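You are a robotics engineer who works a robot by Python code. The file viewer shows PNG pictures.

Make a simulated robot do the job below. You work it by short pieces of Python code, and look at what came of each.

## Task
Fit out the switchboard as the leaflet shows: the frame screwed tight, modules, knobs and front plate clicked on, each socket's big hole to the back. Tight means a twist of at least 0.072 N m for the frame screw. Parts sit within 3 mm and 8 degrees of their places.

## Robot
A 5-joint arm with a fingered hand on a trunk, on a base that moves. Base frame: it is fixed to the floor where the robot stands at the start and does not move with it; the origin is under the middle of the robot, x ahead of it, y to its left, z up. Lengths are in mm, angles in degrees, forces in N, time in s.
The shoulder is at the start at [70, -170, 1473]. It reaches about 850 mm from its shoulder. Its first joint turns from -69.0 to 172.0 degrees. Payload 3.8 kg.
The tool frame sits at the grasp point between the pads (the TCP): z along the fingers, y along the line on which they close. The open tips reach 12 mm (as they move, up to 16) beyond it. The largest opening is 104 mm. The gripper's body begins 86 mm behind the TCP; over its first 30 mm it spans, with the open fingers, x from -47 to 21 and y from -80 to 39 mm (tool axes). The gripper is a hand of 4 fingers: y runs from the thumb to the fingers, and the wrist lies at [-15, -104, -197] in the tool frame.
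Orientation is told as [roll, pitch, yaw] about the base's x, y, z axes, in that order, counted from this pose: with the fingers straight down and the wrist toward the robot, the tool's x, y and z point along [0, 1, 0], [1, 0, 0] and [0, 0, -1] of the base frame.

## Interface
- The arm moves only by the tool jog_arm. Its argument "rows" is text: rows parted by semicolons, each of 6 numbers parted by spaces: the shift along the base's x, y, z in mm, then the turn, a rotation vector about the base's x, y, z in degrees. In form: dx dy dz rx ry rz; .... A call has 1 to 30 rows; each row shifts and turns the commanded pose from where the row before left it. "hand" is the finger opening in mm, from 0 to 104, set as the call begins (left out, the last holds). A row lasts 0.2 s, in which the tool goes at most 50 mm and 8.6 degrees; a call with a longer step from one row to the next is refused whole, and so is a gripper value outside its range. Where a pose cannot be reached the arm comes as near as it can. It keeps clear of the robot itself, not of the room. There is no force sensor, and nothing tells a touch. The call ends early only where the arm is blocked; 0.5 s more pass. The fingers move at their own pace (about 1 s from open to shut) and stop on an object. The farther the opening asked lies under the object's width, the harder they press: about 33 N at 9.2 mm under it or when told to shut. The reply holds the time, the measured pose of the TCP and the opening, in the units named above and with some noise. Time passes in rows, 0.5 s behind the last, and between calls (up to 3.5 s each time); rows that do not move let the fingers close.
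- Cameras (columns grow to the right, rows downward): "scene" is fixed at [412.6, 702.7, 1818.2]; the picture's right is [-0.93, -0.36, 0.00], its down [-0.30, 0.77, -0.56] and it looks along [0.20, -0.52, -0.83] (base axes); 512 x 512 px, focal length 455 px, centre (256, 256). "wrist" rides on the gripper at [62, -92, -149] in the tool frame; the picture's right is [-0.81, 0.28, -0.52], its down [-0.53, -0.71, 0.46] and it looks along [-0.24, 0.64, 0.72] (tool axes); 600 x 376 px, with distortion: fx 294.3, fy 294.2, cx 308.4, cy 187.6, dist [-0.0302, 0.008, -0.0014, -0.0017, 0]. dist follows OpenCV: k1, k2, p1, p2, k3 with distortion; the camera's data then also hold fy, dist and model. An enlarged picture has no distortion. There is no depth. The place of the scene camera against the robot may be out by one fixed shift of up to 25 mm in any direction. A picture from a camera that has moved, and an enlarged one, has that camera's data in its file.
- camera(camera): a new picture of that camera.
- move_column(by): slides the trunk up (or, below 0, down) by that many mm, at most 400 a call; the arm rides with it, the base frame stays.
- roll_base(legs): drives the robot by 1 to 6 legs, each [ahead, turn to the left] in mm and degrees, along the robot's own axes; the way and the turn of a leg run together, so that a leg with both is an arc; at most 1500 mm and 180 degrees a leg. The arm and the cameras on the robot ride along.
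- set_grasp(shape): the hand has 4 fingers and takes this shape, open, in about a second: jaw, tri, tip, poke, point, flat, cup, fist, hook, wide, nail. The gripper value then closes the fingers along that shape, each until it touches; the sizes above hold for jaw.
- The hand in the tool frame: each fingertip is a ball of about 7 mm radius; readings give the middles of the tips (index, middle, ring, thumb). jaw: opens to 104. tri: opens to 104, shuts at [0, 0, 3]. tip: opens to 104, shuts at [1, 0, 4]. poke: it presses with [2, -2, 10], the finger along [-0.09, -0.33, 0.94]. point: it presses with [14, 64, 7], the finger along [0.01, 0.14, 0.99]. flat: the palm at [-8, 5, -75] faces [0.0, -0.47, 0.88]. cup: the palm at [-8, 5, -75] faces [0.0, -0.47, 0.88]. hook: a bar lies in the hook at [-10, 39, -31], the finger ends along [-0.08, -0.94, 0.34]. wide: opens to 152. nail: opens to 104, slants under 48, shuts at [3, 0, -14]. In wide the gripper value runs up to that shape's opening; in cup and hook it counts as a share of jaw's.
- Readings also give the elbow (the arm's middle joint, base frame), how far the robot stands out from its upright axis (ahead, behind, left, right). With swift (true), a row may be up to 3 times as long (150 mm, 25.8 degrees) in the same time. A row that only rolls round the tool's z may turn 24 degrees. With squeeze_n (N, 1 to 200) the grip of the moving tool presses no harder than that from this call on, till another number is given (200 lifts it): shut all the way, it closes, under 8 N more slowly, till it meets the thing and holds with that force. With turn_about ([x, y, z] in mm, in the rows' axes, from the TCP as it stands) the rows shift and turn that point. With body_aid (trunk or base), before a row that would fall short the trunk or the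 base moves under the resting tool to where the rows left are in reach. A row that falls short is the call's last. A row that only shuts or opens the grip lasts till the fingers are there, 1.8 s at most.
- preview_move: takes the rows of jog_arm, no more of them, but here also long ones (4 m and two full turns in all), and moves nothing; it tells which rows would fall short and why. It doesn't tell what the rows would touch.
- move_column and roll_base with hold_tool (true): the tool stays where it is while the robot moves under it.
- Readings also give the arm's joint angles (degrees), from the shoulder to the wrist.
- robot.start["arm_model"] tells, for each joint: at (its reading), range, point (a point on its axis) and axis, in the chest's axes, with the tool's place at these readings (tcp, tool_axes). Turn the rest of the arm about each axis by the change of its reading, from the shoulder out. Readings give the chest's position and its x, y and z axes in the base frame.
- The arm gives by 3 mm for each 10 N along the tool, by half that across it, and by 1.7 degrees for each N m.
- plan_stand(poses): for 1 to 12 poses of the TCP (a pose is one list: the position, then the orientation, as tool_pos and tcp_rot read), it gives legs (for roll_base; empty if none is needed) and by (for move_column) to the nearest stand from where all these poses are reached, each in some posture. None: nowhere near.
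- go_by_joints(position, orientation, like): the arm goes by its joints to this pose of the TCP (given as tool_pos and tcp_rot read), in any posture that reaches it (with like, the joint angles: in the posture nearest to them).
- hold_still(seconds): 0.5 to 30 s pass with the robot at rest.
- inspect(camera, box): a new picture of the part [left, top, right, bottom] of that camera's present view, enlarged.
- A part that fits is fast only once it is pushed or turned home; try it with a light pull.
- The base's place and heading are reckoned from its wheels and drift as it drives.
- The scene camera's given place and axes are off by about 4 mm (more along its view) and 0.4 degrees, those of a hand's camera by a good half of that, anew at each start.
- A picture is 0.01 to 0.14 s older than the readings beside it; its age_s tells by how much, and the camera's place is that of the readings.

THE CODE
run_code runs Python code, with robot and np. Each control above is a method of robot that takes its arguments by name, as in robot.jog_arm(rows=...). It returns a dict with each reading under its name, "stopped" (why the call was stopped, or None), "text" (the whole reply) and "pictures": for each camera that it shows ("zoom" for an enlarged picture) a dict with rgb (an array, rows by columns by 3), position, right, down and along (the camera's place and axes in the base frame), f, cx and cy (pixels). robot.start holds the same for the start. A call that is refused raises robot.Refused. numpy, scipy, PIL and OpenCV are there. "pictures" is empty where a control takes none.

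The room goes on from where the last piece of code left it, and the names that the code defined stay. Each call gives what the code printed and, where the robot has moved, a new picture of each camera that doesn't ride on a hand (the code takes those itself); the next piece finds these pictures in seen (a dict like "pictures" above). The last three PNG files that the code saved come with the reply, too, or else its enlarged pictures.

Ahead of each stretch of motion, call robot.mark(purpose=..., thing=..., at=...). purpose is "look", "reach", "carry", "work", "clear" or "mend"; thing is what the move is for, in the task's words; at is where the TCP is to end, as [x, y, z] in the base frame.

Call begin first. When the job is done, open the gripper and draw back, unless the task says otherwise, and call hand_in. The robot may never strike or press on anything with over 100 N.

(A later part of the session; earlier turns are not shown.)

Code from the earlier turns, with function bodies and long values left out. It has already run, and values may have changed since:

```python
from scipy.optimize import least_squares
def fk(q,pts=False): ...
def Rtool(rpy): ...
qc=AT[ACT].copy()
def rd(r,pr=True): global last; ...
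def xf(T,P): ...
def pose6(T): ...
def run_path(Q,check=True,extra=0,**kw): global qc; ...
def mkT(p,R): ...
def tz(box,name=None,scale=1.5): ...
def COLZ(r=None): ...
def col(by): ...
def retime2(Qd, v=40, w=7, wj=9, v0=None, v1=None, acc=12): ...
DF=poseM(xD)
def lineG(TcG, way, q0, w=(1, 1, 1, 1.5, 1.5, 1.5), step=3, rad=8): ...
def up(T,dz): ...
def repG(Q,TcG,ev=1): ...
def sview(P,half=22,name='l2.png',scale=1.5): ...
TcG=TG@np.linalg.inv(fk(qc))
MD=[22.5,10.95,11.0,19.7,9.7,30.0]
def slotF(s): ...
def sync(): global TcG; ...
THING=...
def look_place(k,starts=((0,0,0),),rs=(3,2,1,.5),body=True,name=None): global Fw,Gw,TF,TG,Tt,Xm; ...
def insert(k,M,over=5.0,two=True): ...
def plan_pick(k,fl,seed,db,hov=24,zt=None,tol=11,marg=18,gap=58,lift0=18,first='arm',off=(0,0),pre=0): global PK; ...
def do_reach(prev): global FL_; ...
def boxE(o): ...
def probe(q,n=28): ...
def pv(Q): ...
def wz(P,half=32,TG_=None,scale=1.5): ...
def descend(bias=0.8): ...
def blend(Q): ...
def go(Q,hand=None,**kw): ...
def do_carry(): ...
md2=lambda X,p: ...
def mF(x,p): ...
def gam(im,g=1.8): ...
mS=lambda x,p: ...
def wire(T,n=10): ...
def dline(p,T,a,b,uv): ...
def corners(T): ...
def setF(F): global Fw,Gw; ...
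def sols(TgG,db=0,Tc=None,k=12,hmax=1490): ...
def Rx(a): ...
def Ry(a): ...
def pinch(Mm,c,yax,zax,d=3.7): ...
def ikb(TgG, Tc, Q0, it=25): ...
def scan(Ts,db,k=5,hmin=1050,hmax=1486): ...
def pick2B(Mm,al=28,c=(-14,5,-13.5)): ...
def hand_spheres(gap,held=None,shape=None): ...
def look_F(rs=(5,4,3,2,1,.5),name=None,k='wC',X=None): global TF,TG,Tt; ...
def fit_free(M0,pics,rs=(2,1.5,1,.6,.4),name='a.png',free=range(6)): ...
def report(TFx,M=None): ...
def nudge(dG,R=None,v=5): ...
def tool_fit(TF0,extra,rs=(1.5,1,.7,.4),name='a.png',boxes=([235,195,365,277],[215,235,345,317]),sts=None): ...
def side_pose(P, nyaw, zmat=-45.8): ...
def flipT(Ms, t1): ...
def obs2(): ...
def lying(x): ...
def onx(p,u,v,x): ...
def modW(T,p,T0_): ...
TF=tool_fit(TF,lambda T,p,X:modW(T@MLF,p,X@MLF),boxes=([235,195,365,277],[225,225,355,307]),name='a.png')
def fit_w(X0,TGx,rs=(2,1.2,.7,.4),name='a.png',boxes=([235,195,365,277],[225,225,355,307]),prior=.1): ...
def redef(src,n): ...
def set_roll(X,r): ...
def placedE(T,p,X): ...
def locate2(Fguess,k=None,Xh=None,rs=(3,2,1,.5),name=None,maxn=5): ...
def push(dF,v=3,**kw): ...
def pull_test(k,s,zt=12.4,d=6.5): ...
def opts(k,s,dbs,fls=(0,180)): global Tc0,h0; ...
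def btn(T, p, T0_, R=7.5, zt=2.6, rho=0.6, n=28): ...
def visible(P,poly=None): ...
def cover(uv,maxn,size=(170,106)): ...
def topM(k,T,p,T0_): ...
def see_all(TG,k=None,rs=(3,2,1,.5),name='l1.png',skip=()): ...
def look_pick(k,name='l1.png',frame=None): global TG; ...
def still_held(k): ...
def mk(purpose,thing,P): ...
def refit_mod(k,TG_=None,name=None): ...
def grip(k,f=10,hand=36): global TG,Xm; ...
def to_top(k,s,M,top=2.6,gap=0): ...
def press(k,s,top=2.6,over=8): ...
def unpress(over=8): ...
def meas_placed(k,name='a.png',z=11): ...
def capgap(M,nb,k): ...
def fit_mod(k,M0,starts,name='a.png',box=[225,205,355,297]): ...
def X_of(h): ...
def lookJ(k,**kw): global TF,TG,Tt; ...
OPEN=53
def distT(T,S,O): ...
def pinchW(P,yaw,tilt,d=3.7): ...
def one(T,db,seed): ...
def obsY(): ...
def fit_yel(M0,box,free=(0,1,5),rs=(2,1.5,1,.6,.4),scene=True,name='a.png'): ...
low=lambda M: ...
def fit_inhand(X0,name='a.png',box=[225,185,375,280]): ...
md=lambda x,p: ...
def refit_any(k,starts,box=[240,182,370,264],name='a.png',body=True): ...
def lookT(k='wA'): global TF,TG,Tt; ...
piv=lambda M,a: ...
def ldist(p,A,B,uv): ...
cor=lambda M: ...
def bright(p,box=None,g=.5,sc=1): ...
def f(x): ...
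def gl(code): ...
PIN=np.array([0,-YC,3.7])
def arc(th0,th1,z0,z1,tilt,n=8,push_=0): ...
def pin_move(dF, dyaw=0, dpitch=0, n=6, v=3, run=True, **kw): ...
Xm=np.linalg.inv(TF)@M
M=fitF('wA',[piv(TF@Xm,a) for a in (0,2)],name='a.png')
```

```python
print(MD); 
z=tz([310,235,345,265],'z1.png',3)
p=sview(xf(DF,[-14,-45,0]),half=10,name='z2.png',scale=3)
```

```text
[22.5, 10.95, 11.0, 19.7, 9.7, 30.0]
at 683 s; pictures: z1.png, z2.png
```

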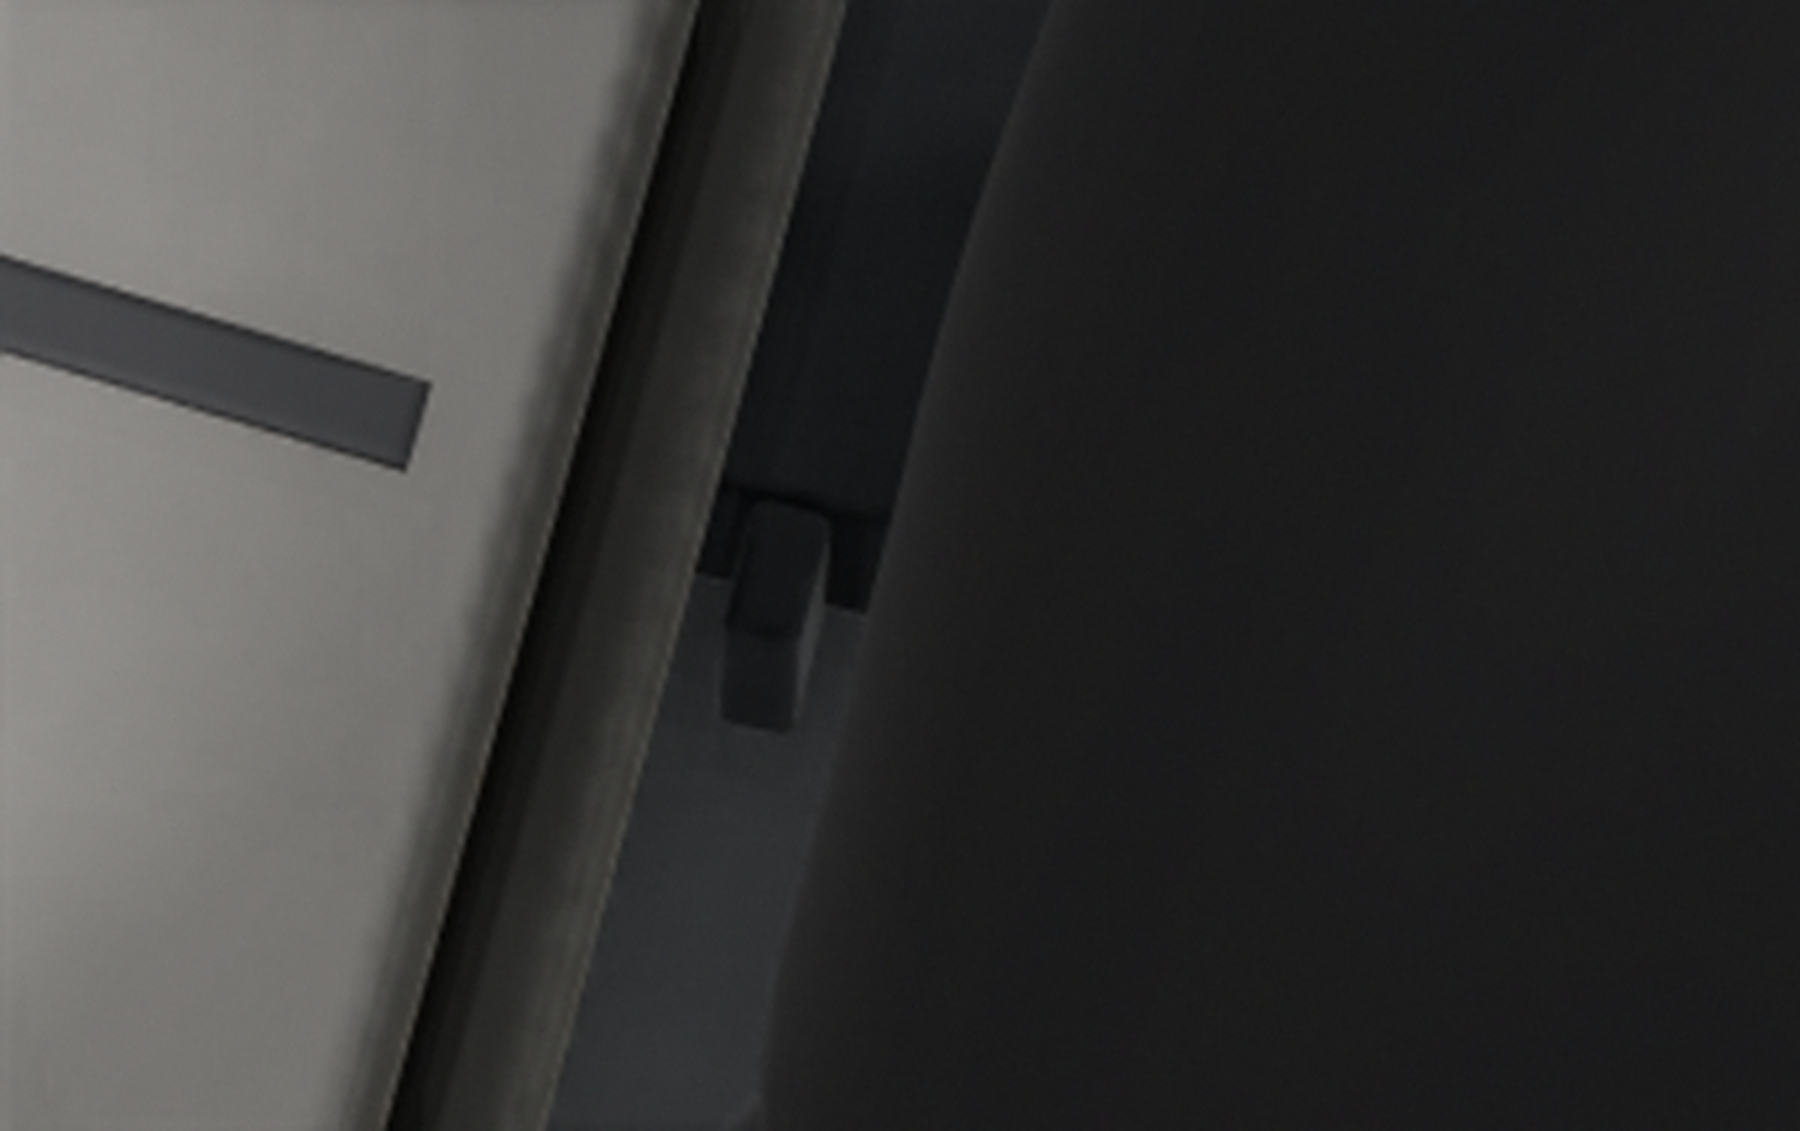

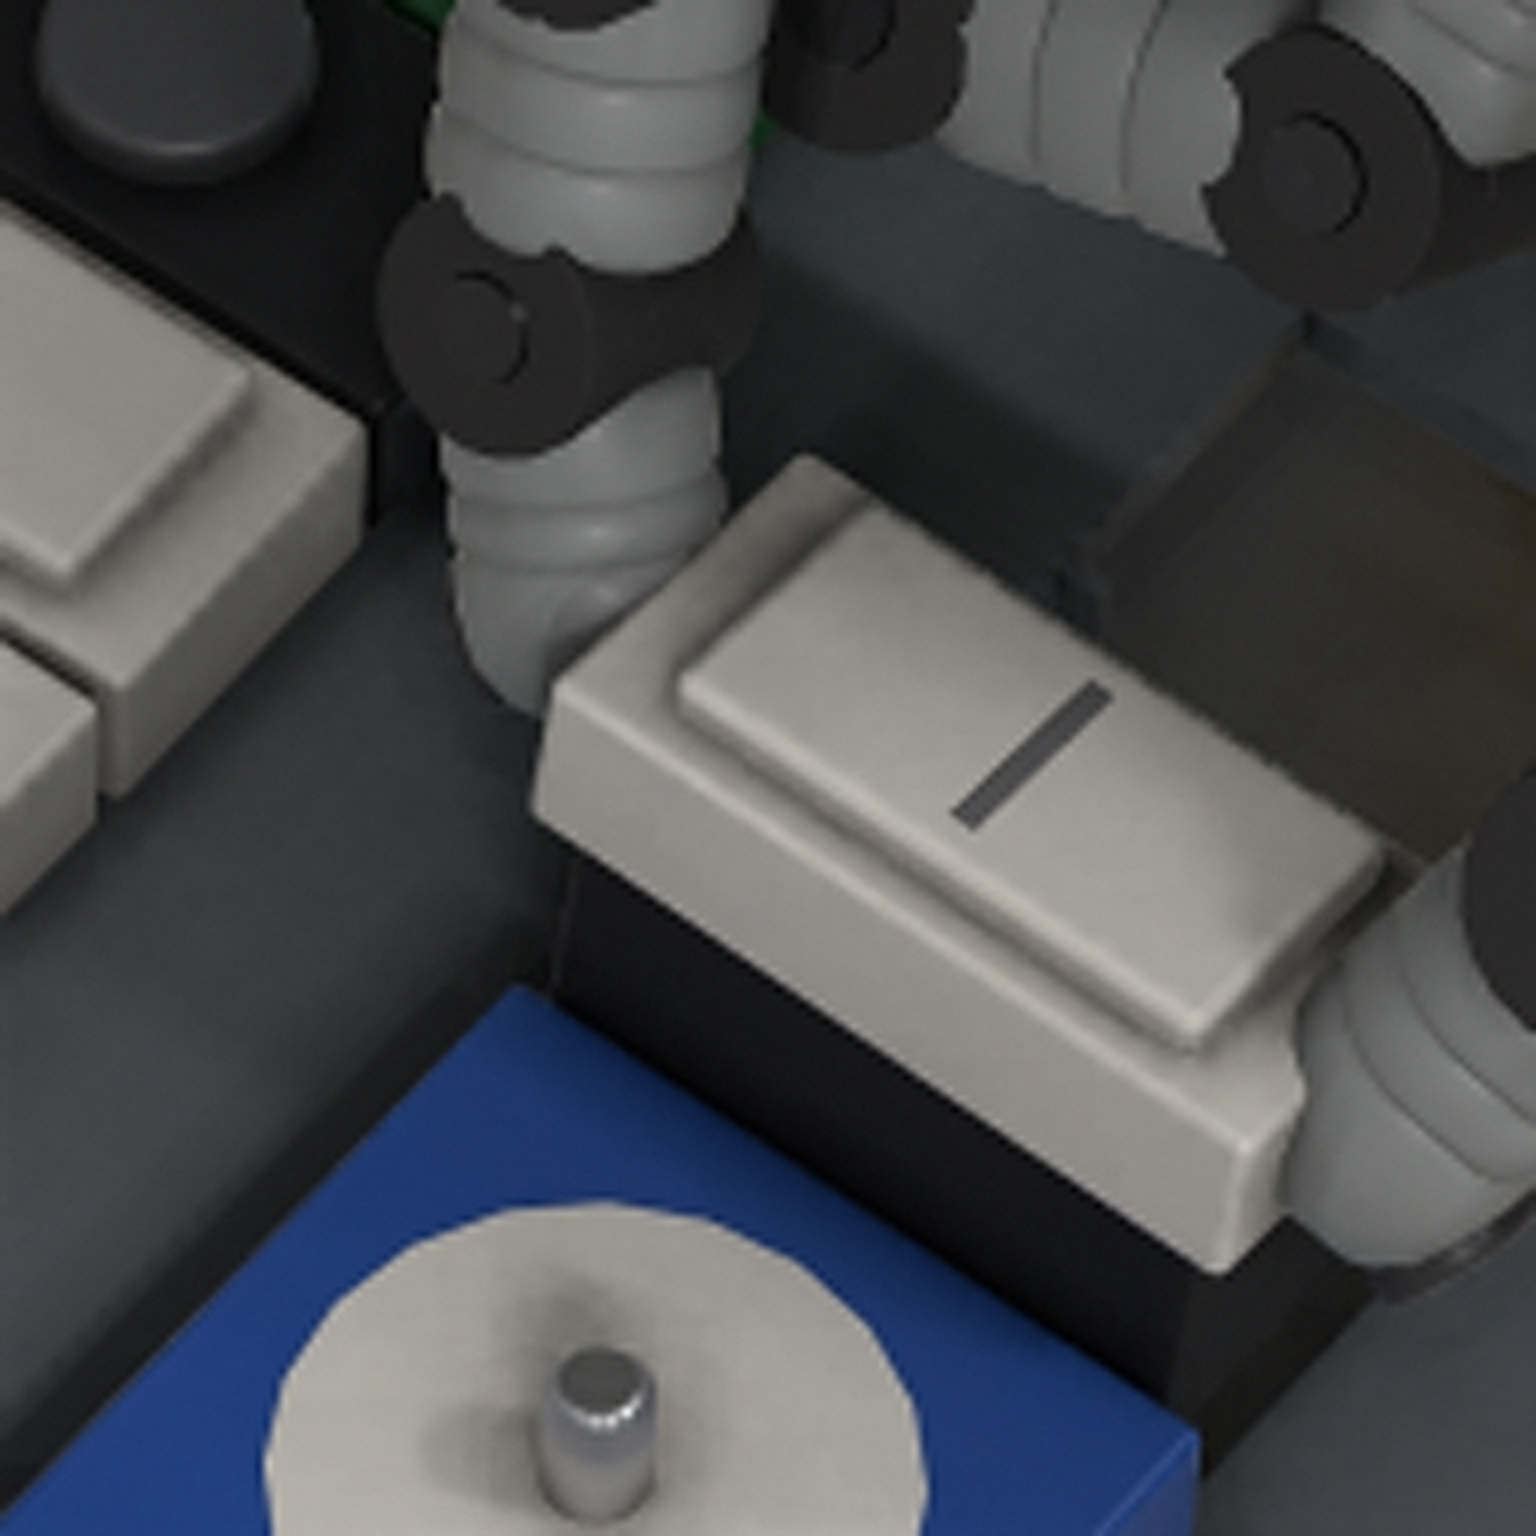

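```python
Xm=np.linalg.inv(TF)@M; Pp=xf(np.linalg.inv(Xm),PIN)
def pin_path(Ds,v=3,run=True,**kw):
    sync(); Fi=np.linalg.inv(DF); A=Fi@TcG@fk(qc); P0=xf(A,PIN); a=A[:3,1].copy(); Q=[qc.copy()]; Ds=np.vstack([[0,0,0],Ds])
    for d in Ds[1:]:
        def f(q): T=Fi@TcG@fk(q); return np.r_[xf(T,PIN)-P0-d,30*(T[:3,1]-a)]
        Q.append(least_squares(f,Q[-1]).x)
    print('from',pose6(A),'to',pose6(Fi@TcG@fk(Q[-1])))
    if run: run_path(np.array(Q),**kw)
def chk(angs=(0,-3,3)):
    global M,Xm,Pp
    look_F(rs=(3,2,1,.5)); M=fitF('wA',[piv(TF@Xm,a) for a in angs],name='a.png'); print(cor(M)); print(last['fingertips'],'capgap',capgap(M,'blu','wA'))
    Xm=np.linalg.inv(TF)@M; Pp=xf(np.linalg.inv(Xm),PIN)
pin_path([[-.9,0,-.4],[-.9,-.3,-2.5]]); chk()
```

```text
from [-33.63 -36.83  29.55  32.38   0.17  -0.71] to [-34.53 -37.11  27.06  31.91   0.17  -0.71]
t 683.9 tcp [589.3, 88.9, 879.8] [31.9, -0.1, -17.8] gap 34.0 q [-40.   66.9 127.6 -80.1 152.6] base [59.0, -124.4, 74.6] chest [62.2, -120.8, 1273.6]  
   cmd [590.84  88.71 882.16  31.95  -0.07 -17.81] dq [ 0.75 -0.81 -0.05 -0.34 -1.12]
frame fit [ 0.61  0.22  0.7   0.01 -0.07  0.02] inl [565, 564, 564]
TF [-35.43 -36.21  27.41  31.74   0.08  -0.71]
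213 [-37.14 -35.07  29.22   4.49  -0.49  -0.34] foot [-36.87 -32.73  -0.68] sd [0.04 0.03 0.05 0.25 0.23 0.06]
198 [-37.33 -35.1   29.27   6.08  -1.13   0.04] foot [-36.75 -31.92  -0.55] sd [0.04 0.02 0.05 0.31 0.22 0.08]
{'foot_p': array([-36.8, -23.1,   0.1]), 'foot_m': array([-36.9, -42.4,  -1.4]), 'capb_m': array([-37.1, -45.1,  17.4]), 'capt_m': array([-37.2, -46. ,  28.4]), 'capt_p': array([-37.1, -24.2,  30.1]), 'capb_p': array([-37. , -23.3,  19.1])}
[[0.3, 25.4, 3.4], [-9.2, -3.9, -54.9], [-24.9, -5.5, -62.9], [-0.3, -27.4, 4.1]] capgap [0.78 1.12]
at 684 s; pictures: scene, a.png
```

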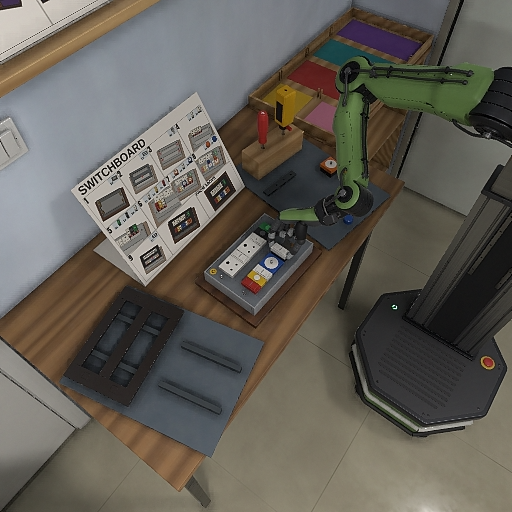

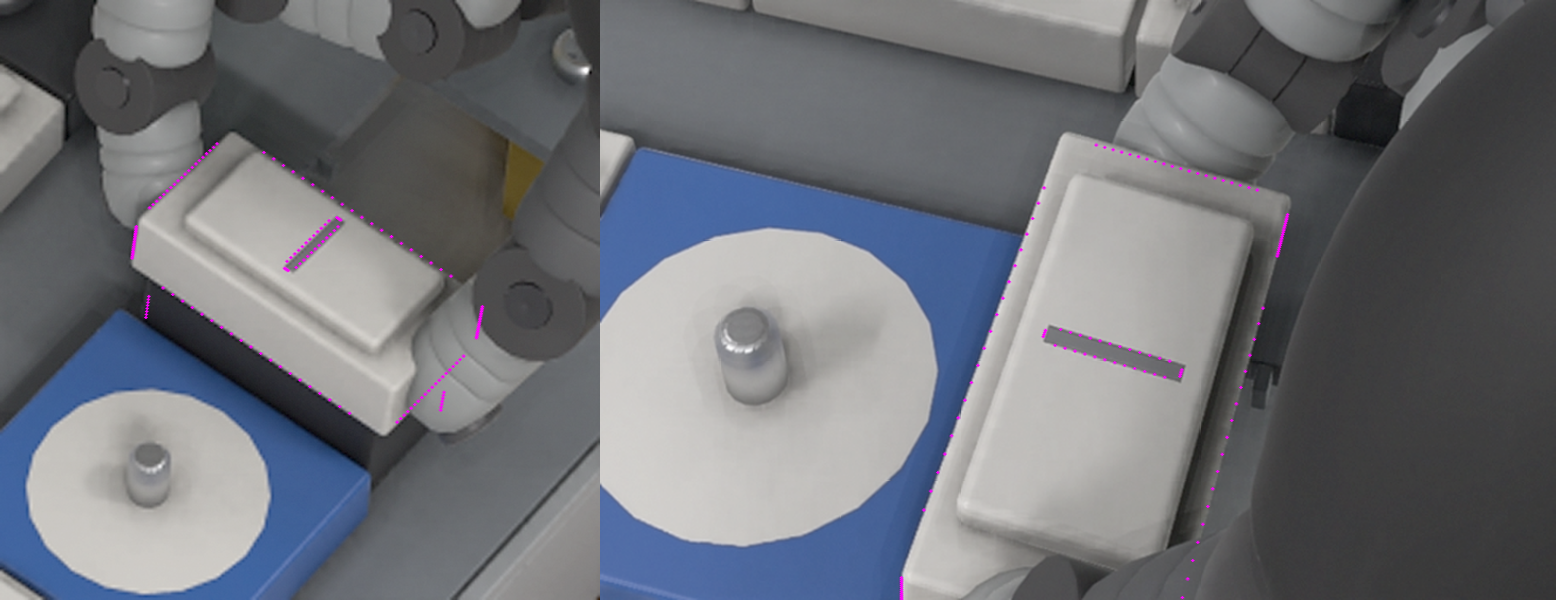

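```python
pin_path([[.5,-1.6,0],[.5,-2.2,-.8]]); chk()
```

```text
from [-35.43 -36.21  27.41  31.74   0.08  -0.71] to [-34.93 -38.41  26.61  31.59   0.08  -0.71]
t 684.8 tcp [589.8, 85.7, 880.1] [31.9, 0.0, -17.9] gap 33.9 q [-41.   67.8 127.7 -79.7 153.9] base [59.0, -124.4, 74.6] chest [62.4, -120.7, 1273.6]  
   cmd [590.58  87.79 881.26  31.7   -0.13 -17.85] dq [-0.31  0.36  0.04  0.25  0.57]
frame fit [-0.72 -0.1  -0.79 -0.07 -0.05  0.04] inl [601, 599, 593]
TF [-34.78 -38.82  26.33  31.75   0.24  -0.74]
236 [-36.44 -37.3   28.5    6.04   0.02  -1.76] foot [-36.35 -34.14  -1.33] sd [0.03 0.03 0.04 0.24 0.17 0.05]
235 [-36.45 -37.29  28.51   5.95   0.06  -1.75] foot [-36.38 -34.19  -1.33] sd [0.03 0.03 0.04 0.26 0.18 0.05]
{'foot_p': array([-36.1, -24.5,  -0.3]), 'foot_m': array([-36.7, -43.8,  -2.4]), 'capb_m': array([-36.7, -47. ,  16.4]), 'capt_m': array([-36.8, -48.2,  27.3]), 'capt_p': array([-36.1, -26.4,  29.7]), 'capb_p': array([-36.1, -25.3,  18.7])}
[[0.3, 25.4, 3.4], [-9.2, -3.9, -54.9], [-24.9, -5.5, -62.9], [1.0, -27.6, 3.6]] capgap [2.19 3.65]
at 685 s; pictures: scene, a.png
```

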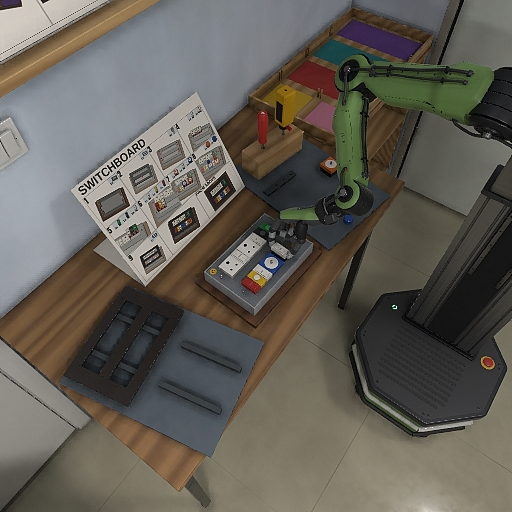

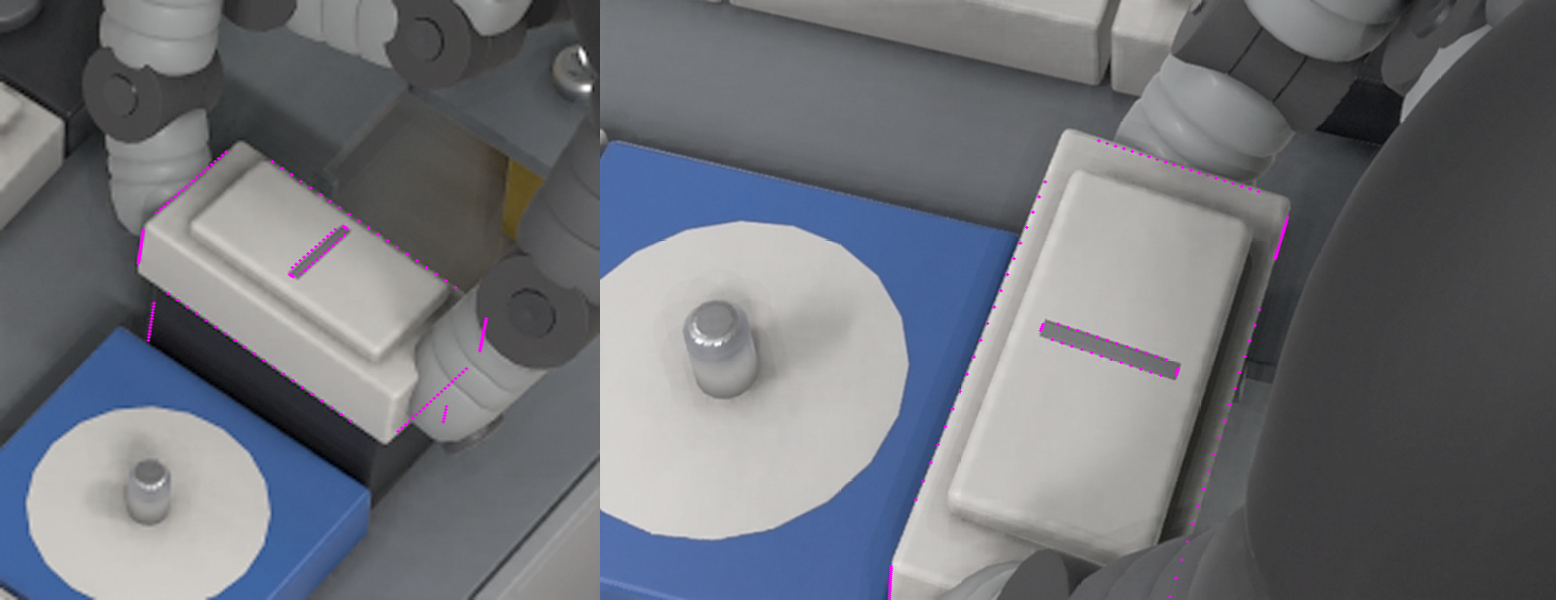

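```python
pin_path([[.2,.4,-2.2],[.3,1.8,-5]]); chk()
```

```text
from [-34.78 -38.82  26.33  31.75   0.24  -0.74] to [-34.48 -36.98  21.35  31.11   0.24  -0.74]
t 685.5 tcp [591.5, 88.2, 875.4] [31.2, 0.0, -18.0] gap 33.9 q [-39.1  65.2 126.8 -79.8 150.5] base [59.0, -124.4, 74.6] chest [62.1, -120.8, 1273.7]  
   cmd [591.09  89.39 876.71  31.21  -0.02 -17.79] dq [-0.02 -0.01  0.1  -0.1   0.08]
frame fit [ 0.07  0.46  1.41  0.07  0.1  -0.01] inl [595, 587, 569]
TF [-34.64 -37.38  21.79  31.05   0.14  -0.78]
211 [-36.27 -36.2   24.03   3.7   -0.27  -0.37] foot [-36.12 -34.27  -5.91] sd [0.03 0.03 0.05 0.27 0.22 0.06]
211 [-36.27 -36.21  24.02   3.79  -0.23  -0.38] foot [-36.13 -34.23  -5.92] sd [0.03 0.03 0.05 0.26 0.22 0.06]
{'foot_p': array([-36.1, -24.6,  -5.3]), 'foot_m': array([-36.2, -43.9,  -6.5]), 'capb_m': array([-36.3, -46.4,  12.3]), 'capt_m': array([-36.3, -47.1,  23.3]), 'capt_p': array([-36.2, -25.3,  24.7]), 'capb_p': array([-36.1, -24.6,  13.8])}
[[0.3, 25.4, 3.4], [-9.2, -3.9, -54.9], [-24.9, -5.5, -62.9], [-0.7, -25.9, 3.1]] capgap [2.04 2.41]
at 686 s; pictures: scene, a.png
```

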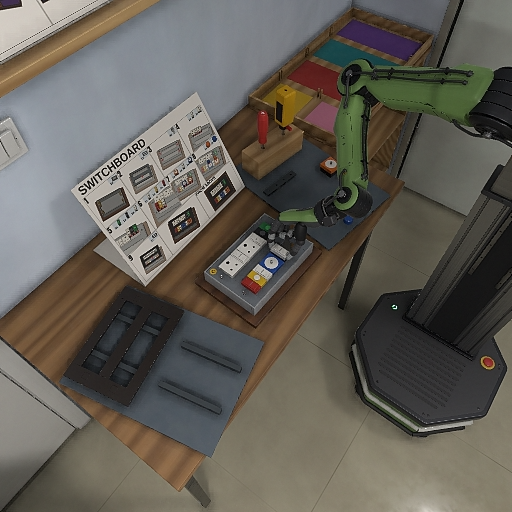

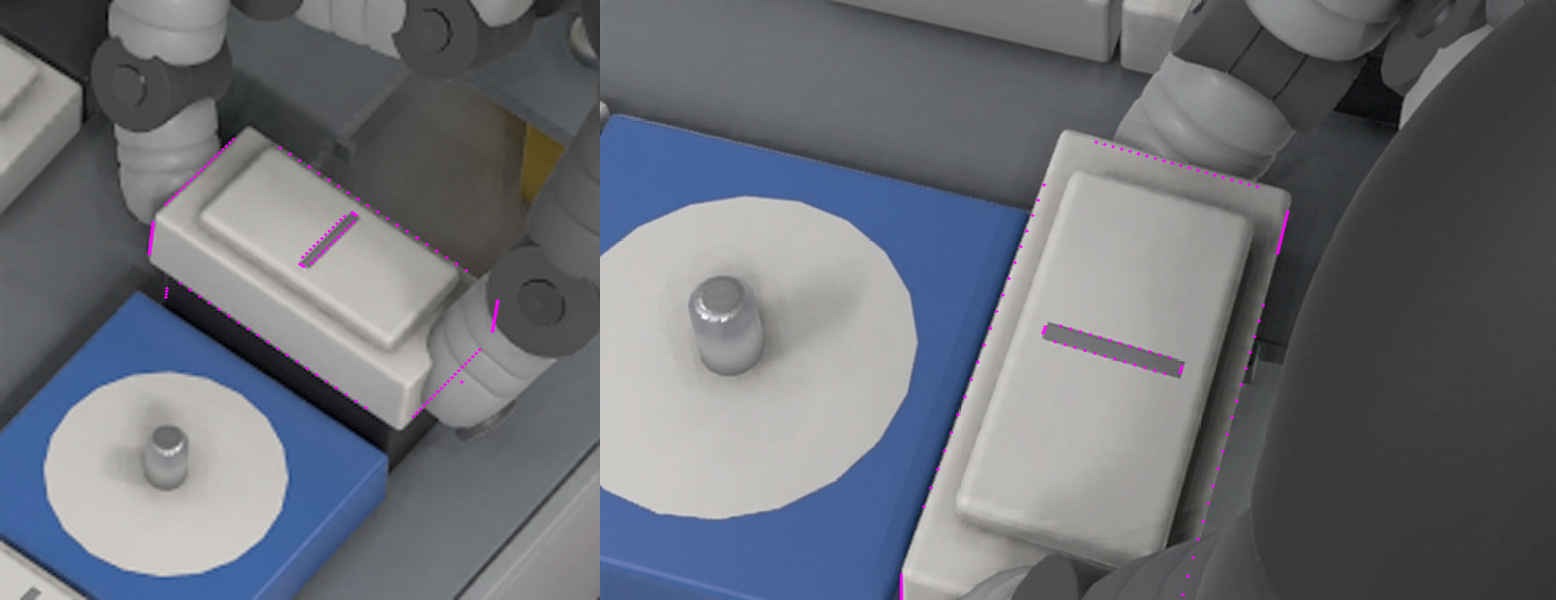

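```python
mk('work',THING['wA'],xf(DF,TF[:3,3]+[.2,1.7,-8]))
pin_path([[0.1,.6,-3],[.15,1.4,-5.5],[.2,1.7,-8]],squeeze_n=7); chk((0,-3))
```

```text
from [-34.64 -37.38  21.79  31.05   0.14  -0.78] to [-34.43 -35.62  13.83  29.91   0.14  -0.78]
t 686.5 tcp [591.1, 89.4, 868.3] [30.2, 0.1, -17.8] gap 34.1 q [-36.7  61.9 125.3 -79.8 146. ] base [59.0, -124.4, 74.6] chest [61.8, -121.0, 1273.7]  
   cmd [591.18  90.77 869.11  30.12   0.02 -17.86] dq [-0.07  0.12 -0.03  0.11  0.18]
frame fit [ 0.14 -0.59 -0.11  0.   -0.02  0.03] inl [548, 548, 548]
TF [-34.73 -35.43  13.9   30.07   0.22  -0.68]
179 [-36.35 -33.76  17.14  -1.11  -0.72  -0.59] foot [-35.98 -34.34 -12.85] sd [0.04 0.03 0.05 0.26 0.26 0.08]
175 [-36.36 -33.76  17.15  -1.16  -0.66  -0.57] foot [-36.02 -34.37 -12.85] sd [0.04 0.03 0.05 0.26 0.26 0.09]
{'foot_p': array([-35.9, -24.6, -13. ]), 'foot_m': array([-36.1, -44. , -12.7]), 'capb_m': array([-36.3, -44.9,   6.4]), 'capt_m': array([-36.5, -44.7,  17.4]), 'capt_p': array([-36.2, -22.8,  16.9]), 'capb_p': array([-36.1, -23. ,   5.9])}
[[0.3, 25.4, 3.4], [-9.2, -3.3, -59.4], [-25.5, -4.3, -65.4], [-0.7, -25.9, 3.1]] capgap [0.42 0.95]
at 686 s; pictures: scene, a.png
```

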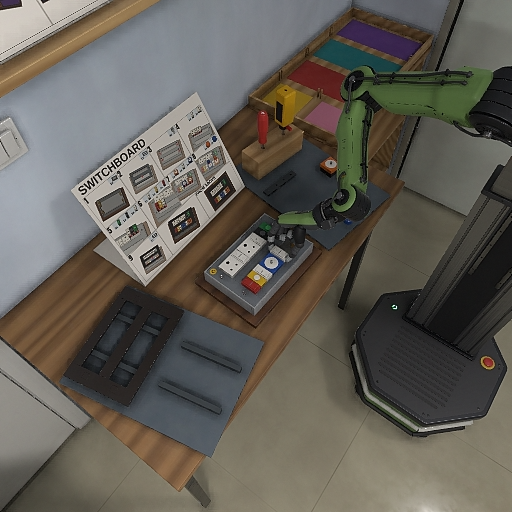

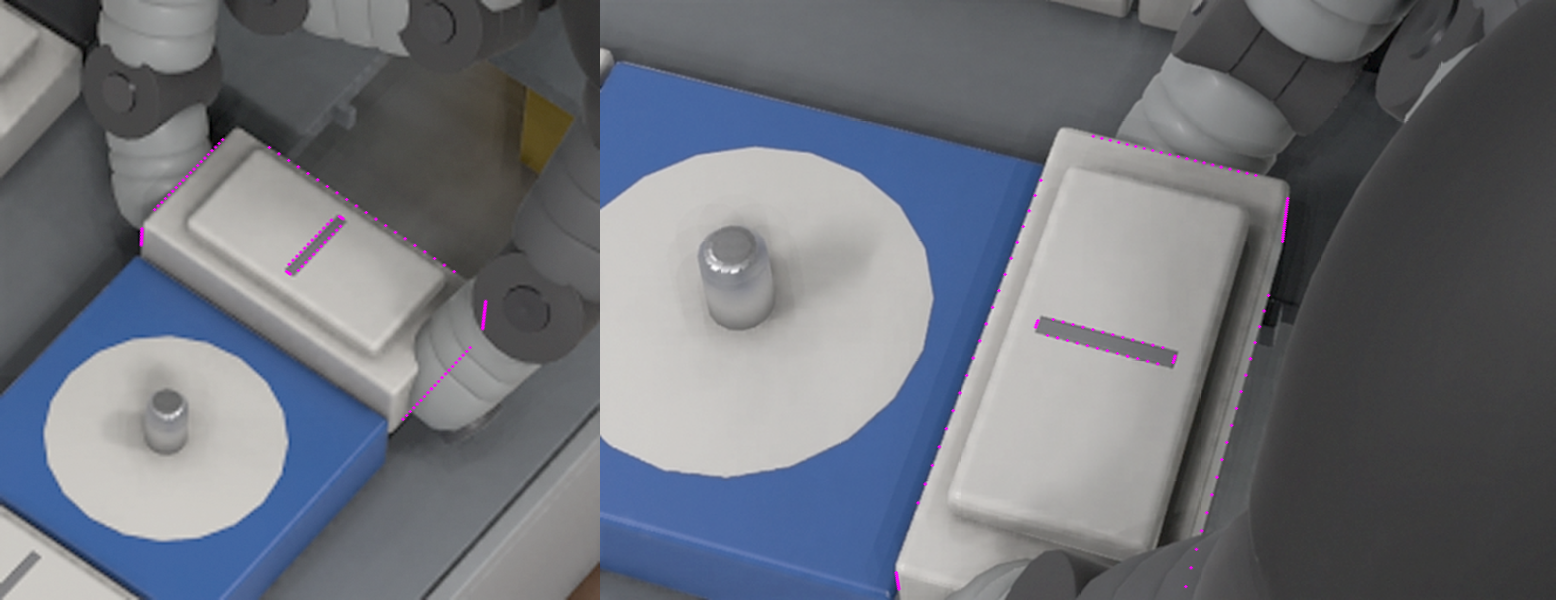

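```python
print(OPEN); 
sync(); Tc0=TcG.copy(); h0=COLZ()
Tp=DF@mkT(np.array([-35.4,-34.15,24]),Rtool([0,0,0]))
print(one(Tp,0,(-12,38,106,-97,99)))
```

```text
53
[-10  38 105 -98  98] h1360 m17
at 686 s; pictures: none, as the robot has not moved
```

```python
mk('clear',THING['wA'],xf(DF,TF[:3,3]+[0,0,86]))
rd(robot.jog_arm(rows='0 0 0 0 0 0',hand=OPEN,squeeze_n=10)); print(last['fingertips'])
S0=slotF('F5'); look_F(rs=(3,2,1,.5)); M=fit_mod('wA',M,[M,up(S0,6)])
```

```text
t 688.0 tcp [591.6, 89.5, 867.8] [30.2, 0.2, -17.8] gap 53.1 q [-36.8  62.  125.2 -79.6 146.1] base [59.0, -124.4, 74.6] chest [62.3, -120.7, 1273.6]  
[[0.3, 31.8, 3.7], [-8.7, -2.9, -47.3], [-24.8, -7.4, -56.5], [0.0, -35.2, 2.8]]
frame fit [ 0.29  0.64 -0.02 -0.04  0.02 -0.02] inl [614, 606, 602]
TF [-34.13 -35.18  13.21  30.11   0.26  -0.67]
wA 190 [-36.11 -33.79  17.08  -0.77  -0.31  -0.77]
at 688 s; pictures: scene, a.png
```

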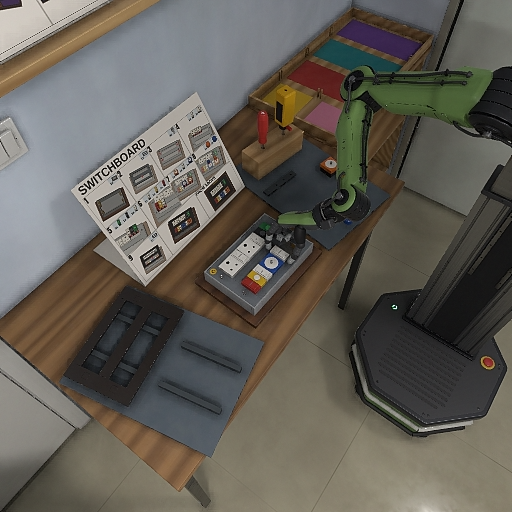

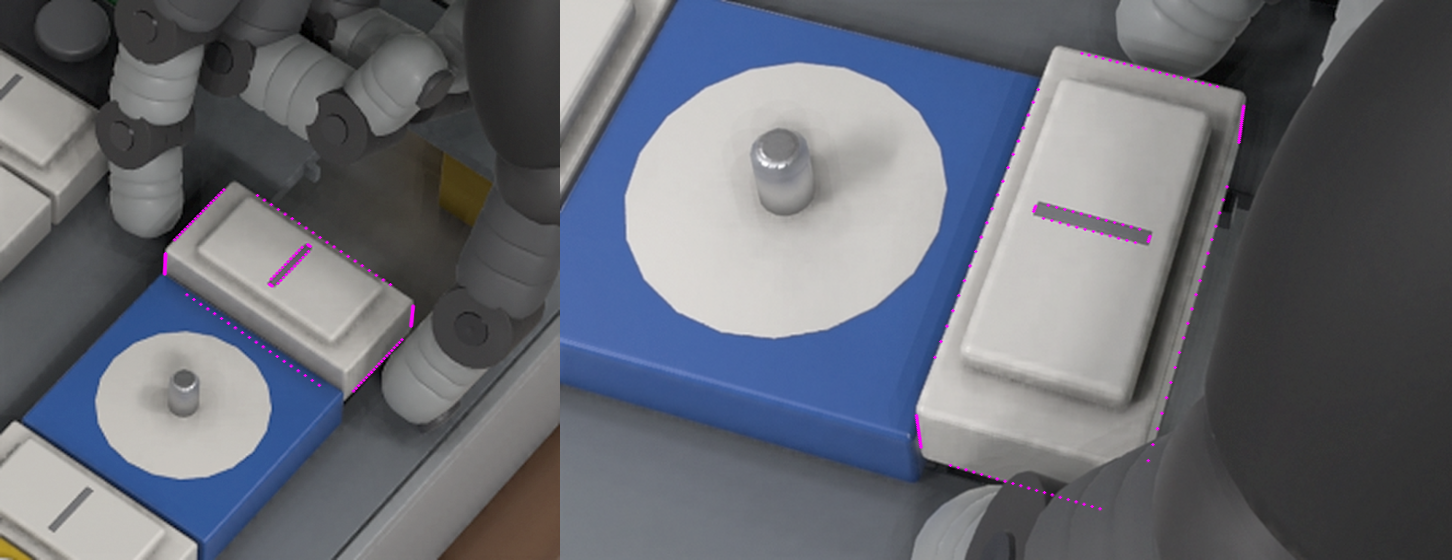

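```python
col(1360-COLZ()); 
lookT()
sync(); Tc0=TcG.copy(); h0=COLZ()
Tp=DF@mkT(np.array([-35.4,-34.15,36]),Rtool([0,0,0]))
print(one(Tp,0,(-10,38,105,-98,98)))
Qd=lineG(TcG,[Tp],qc,step=2); repG(Qd,np.linalg.inv(DF)@TcG,4)
```

```text
t 689.5 tcp [590.0, 89.3, 954.6] [30.3, -0.1, -17.8] gap 53.0 q [-36.9  62.4 125.6 -79.9 146.4] base [59.0, -124.4, 74.6] chest [61.8, -121.4, 1359.8]  
frame fit [-0.87 -0.64 -1.56  0.01 -0.03 -0.32] inl [229, 224, 223, 221, 212, 204, 203, 199, 175]
TF [-34.11 -34.22  17.58  30.21   0.12  -0.19] [[0.3, 31.8, 3.7], [-9.2, -4.2, -47.2], [-24.9, -6.5, -54.6], [0.0, -35.2, 2.8]]
[-10  38 105 -98  98] h1457 m16
[-37.  62. 126. -80. 146.] [-34. -34.  18.] [30.2  0.1 -0.2]
[-25.  52. 125. -96. 124.] [-36. -34.  24.] [19.5 -5.3 -1.2]
[ -12.   45.  122. -111.  104.] [-37. -33.  31.] [ 5.5 -6.7 -1.2]
[  -7.   43.  119. -114.   96.] [-39. -22.  35.] [ 1.  -5.7  0.8]
at 690 s; pictures: scene, 3716_zoom.png, 3717_zoom.png, 3718_zoom.png
```

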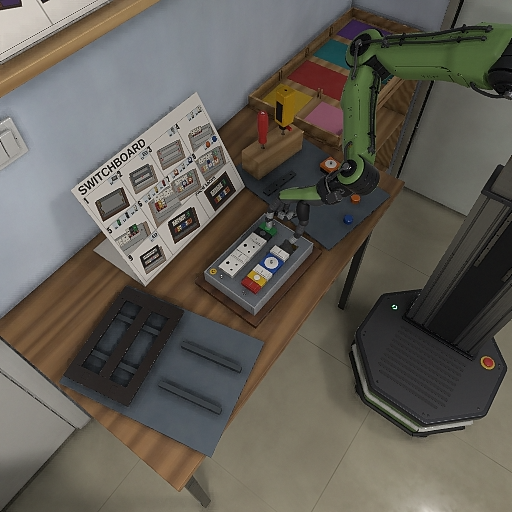

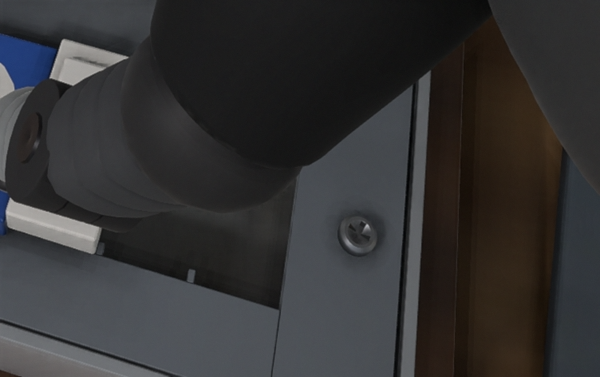

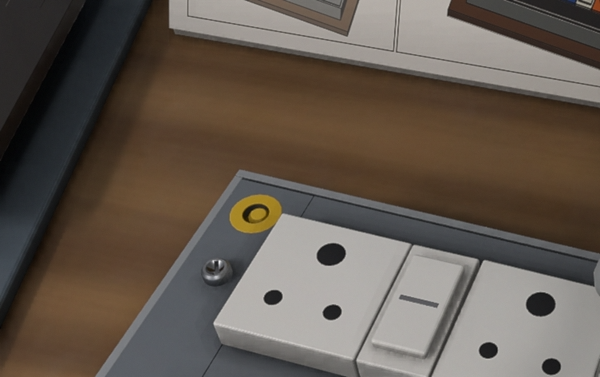

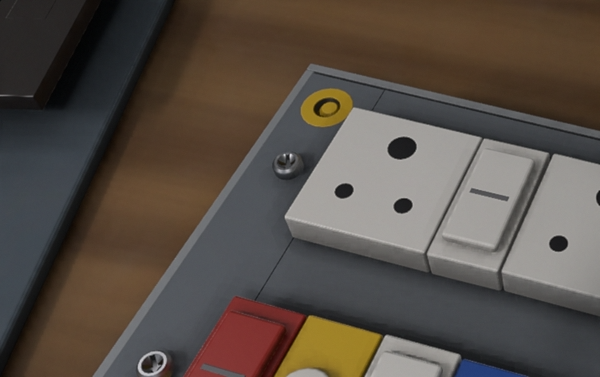

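```python
TF=mkT(np.array([-35.3,-35.6,99.6]),Rtool([30.2,.1,-.67])); TG=DF@TF; sync(); lookT(); lookT()
sync(); Tc0=TcG.copy(); h0=COLZ()
print(one(Tp,0,(-10,38,105,-98,98)))
Qd=lineG(TcG,[Tp],qc,step=2); repG(Qd,np.linalg.inv(DF)@TcG,4)
```

```text
frame fit [-0.95 -0.55 -1.93  0.1  -0.02  0.04] inl [538, 536, 535]
TF [-34.31 -34.87 101.53  30.1    0.12  -0.71] [[0.3, 31.8, 3.7], [-9.2, -4.2, -47.2], [-24.9, -6.5, -54.6], [0.0, -35.2, 2.8]]
frame fit [-0.95 -0.55 -1.95  0.11 -0.02  0.04] inl [540, 532, 531]
TF [-34.31 -34.87 101.55  30.09   0.12  -0.71] [[0.3, 31.8, 3.7], [-9.2, -4.2, -47.2], [-24.9, -6.5, -54.6], [0.0, -35.2, 2.8]]
[-11  38 105 -98  98] h1374 m17
[-37.  62. 126. -80. 146.] [-34. -35. 102.] [30.1  0.1 -0.7]
[-33.  58. 124. -83. 139.] [-35. -35.  93.] [27.1 -1.  -0.7]
[-29.  54. 123. -85. 131.] [-35. -35.  85.] [23.7 -1.8 -0.8]
[-26.  50. 121. -88. 125.] [-35. -34.  77.] [20.  -2.4 -0.8]
[-22.  47. 119. -91. 119.] [-35. -34.  69.] [16.1 -2.7 -0.8]
[-19.  45. 117. -94. 113.] [-36. -34.  61.] [12.2 -2.7 -0.7]
[-16.  42. 114. -96. 108.] [-36. -34.  53.] [ 8.3 -2.4 -0.5]
[-14.  40. 111. -98. 103.] [-36. -34.  46.] [ 4.5 -1.9 -0.3]
[ -11.   39.  108. -100.   99.] [-36. -34.  38.] [ 0.8 -1.1 -0.1]
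[ -10.   38.  108. -100.   98.] [-36. -34.  36.] [-0.1 -0.9 -0.1]
at 690 s; pictures: 3729_zoom.png, 3730_zoom.png, 3731_zoom.png
```

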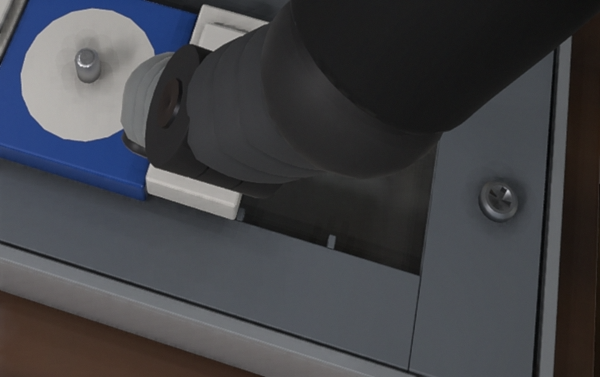

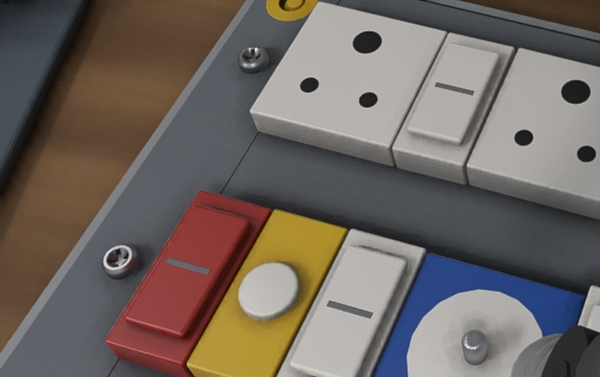

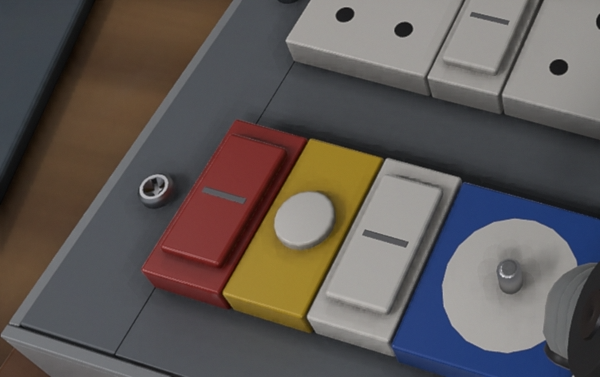

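```python
Tp=DF@mkT(np.array([-35.4,-34.15,37]),Rtool([0,0,0]))
mk('reach',THING['wA'],Tp[:3,3])
Qd=lineG(TcG,[Tp],qc,step=2); run_path(retime2(Qd,v=14,w=6,wj=9,v0=6,v1=4),hand=0,squeeze_n=10)
lookT(); print(last['gap'] if 'gap' in last else ''); M=fit_mod('wA',M,[M,up(S0,6)])
```

```text
t 691.6 tcp [589.7, 90.4, 890.3] [-0.1, -1.4, -17.3] gap 0.0 q [ -10.5   38.6  107.9 -100.9   98.1] base [59.0, -124.4, 74.6] chest [61.5, -121.4, 1359.8]  
   cmd [590.23  92.38 892.48   0.12  -1.19 -17.06] dq [-0.07  0.07  0.16 -0.37  0.18]
frame fit [ 0.17 -0.29  0.98 -0.07  0.07 -0.12] inl [530, 525, 509]
TF [-35.63 -35.05  36.51  -0.16  -1.15  -0.22] [[1.7, 4.7, 4.2], [-9.2, -4.2, -47.2], [-24.9, -6.5, -54.6], [-0.3, -8.1, 4.0]]

wA 178 [-36.1  -34.02  16.91   0.63  -0.32  -0.36]
at 692 s; pictures: scene, a.png
```

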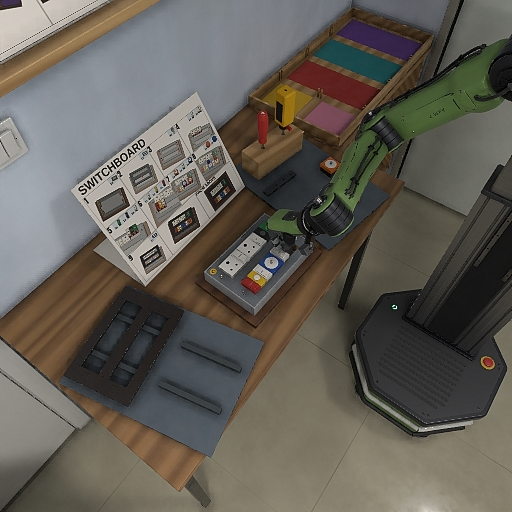

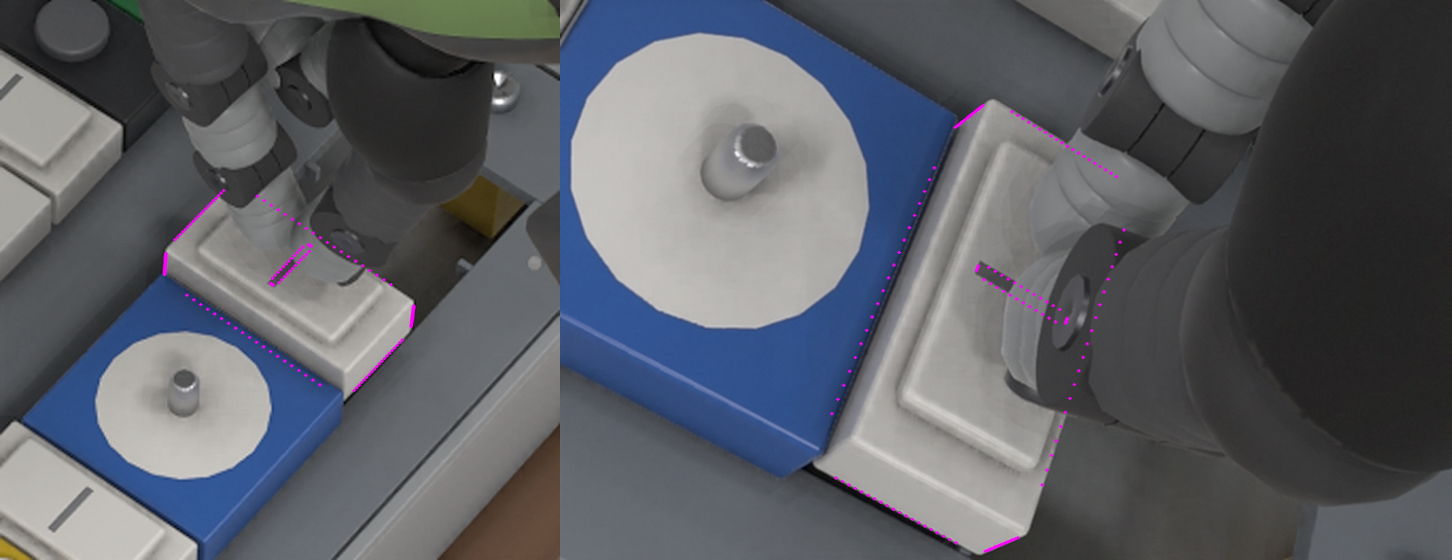

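```python
MEND=False
mk('work',THING['wA'],xf(DF,[-35,-35.8,17.7]))
M=press('wA','F5',top=3,over=7)
```

```text
t 693.3 tcp [590.5, 92.7, 879.8] [0.4, -0.5, -17.1] gap 0.0 q [-10.3  37.7 105.4 -98.   97.8] base [59.0, -124.4, 74.6] chest [59.0, -121.7, 1358.6]  
   cmd [590.74  89.01 874.78   0.18  -0.46 -17.25] dq [ 0.64 -0.    0.58 -0.77 -0.45]
frame fit [ 0.18 -0.54  0.57 -0.03  0.11  0.02] inl [484, 476, 469]
TF [-36.54 -32.76  25.27   0.3   -0.38   0.09]
[[1.7, 4.7, 4.2], [-8.8, -2.5, -48.5], [-25.8, -6.9, -57.2], [-1.2, -3.9, 3.4]]
wA 137 [-36.47 -33.22  11.57  -0.33  -0.14   0.14]
at 694 s; pictures: scene, a.png
```

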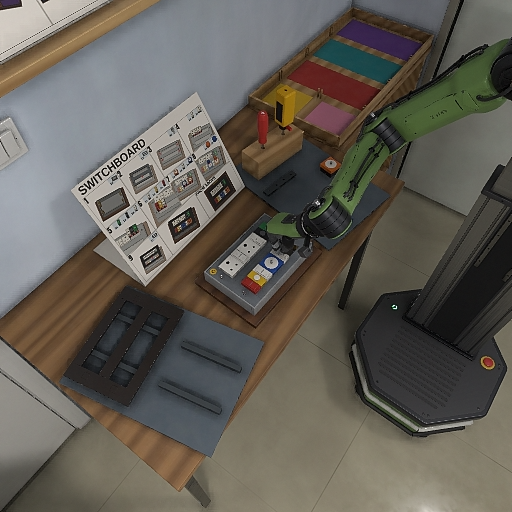

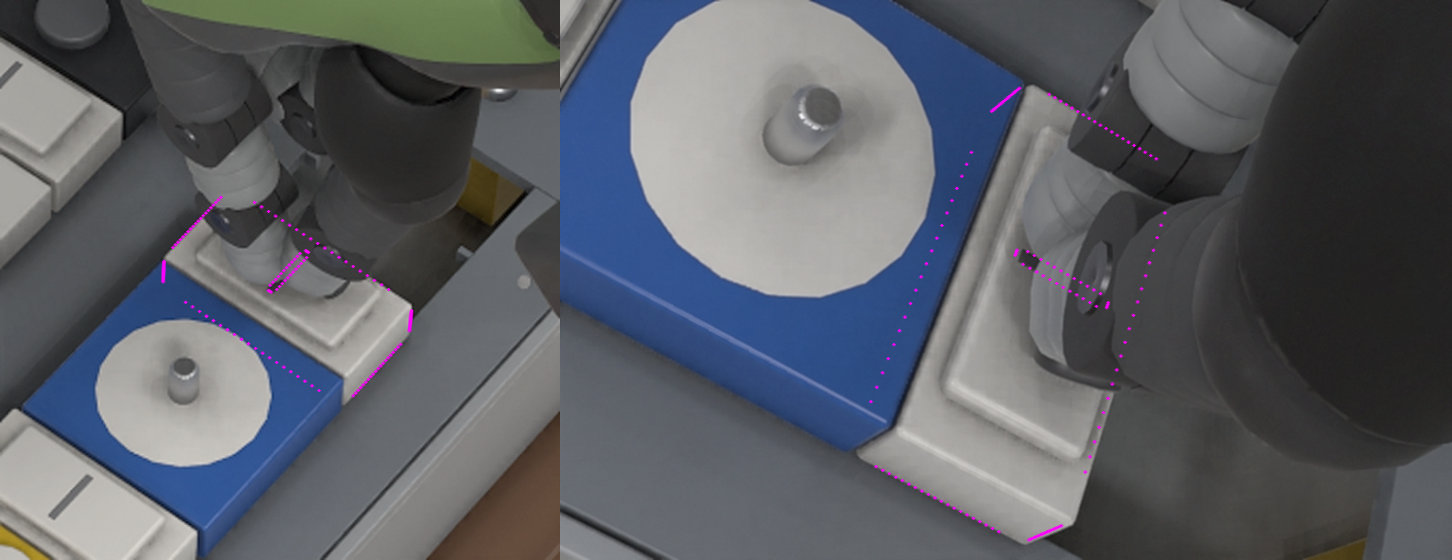

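```python
unpress(7); M=fit_mod('wA',up(S0,1),[up(S0,1),S0],name='b.png')
```

```text
t 694.8 tcp [592.2, 90.8, 881.3] [-0.1, -0.7, -17.1] gap 0.0 q [-10.4  38.1 105.9 -98.9  97.8] base [59.0, -124.4, 74.6] chest [62.4, -121.5, 1357.1]  
   cmd [592.06  95.81 887.11   0.26  -0.8  -17.05] dq [-0.62  0.   -0.89  1.02  0.27]
frame fit [-0.25  1.03 -1.94 -0.03 -0.09  0.  ] inl [479, 478, 466, 465, 464, 463, 463]
TF [-33.51 -33.79  27.52  -0.15  -0.42  -0.14]
wA 150 [-36.36 -33.36  11.66   0.03   0.05   0.28]
at 697 s; pictures: scene, b.png
```

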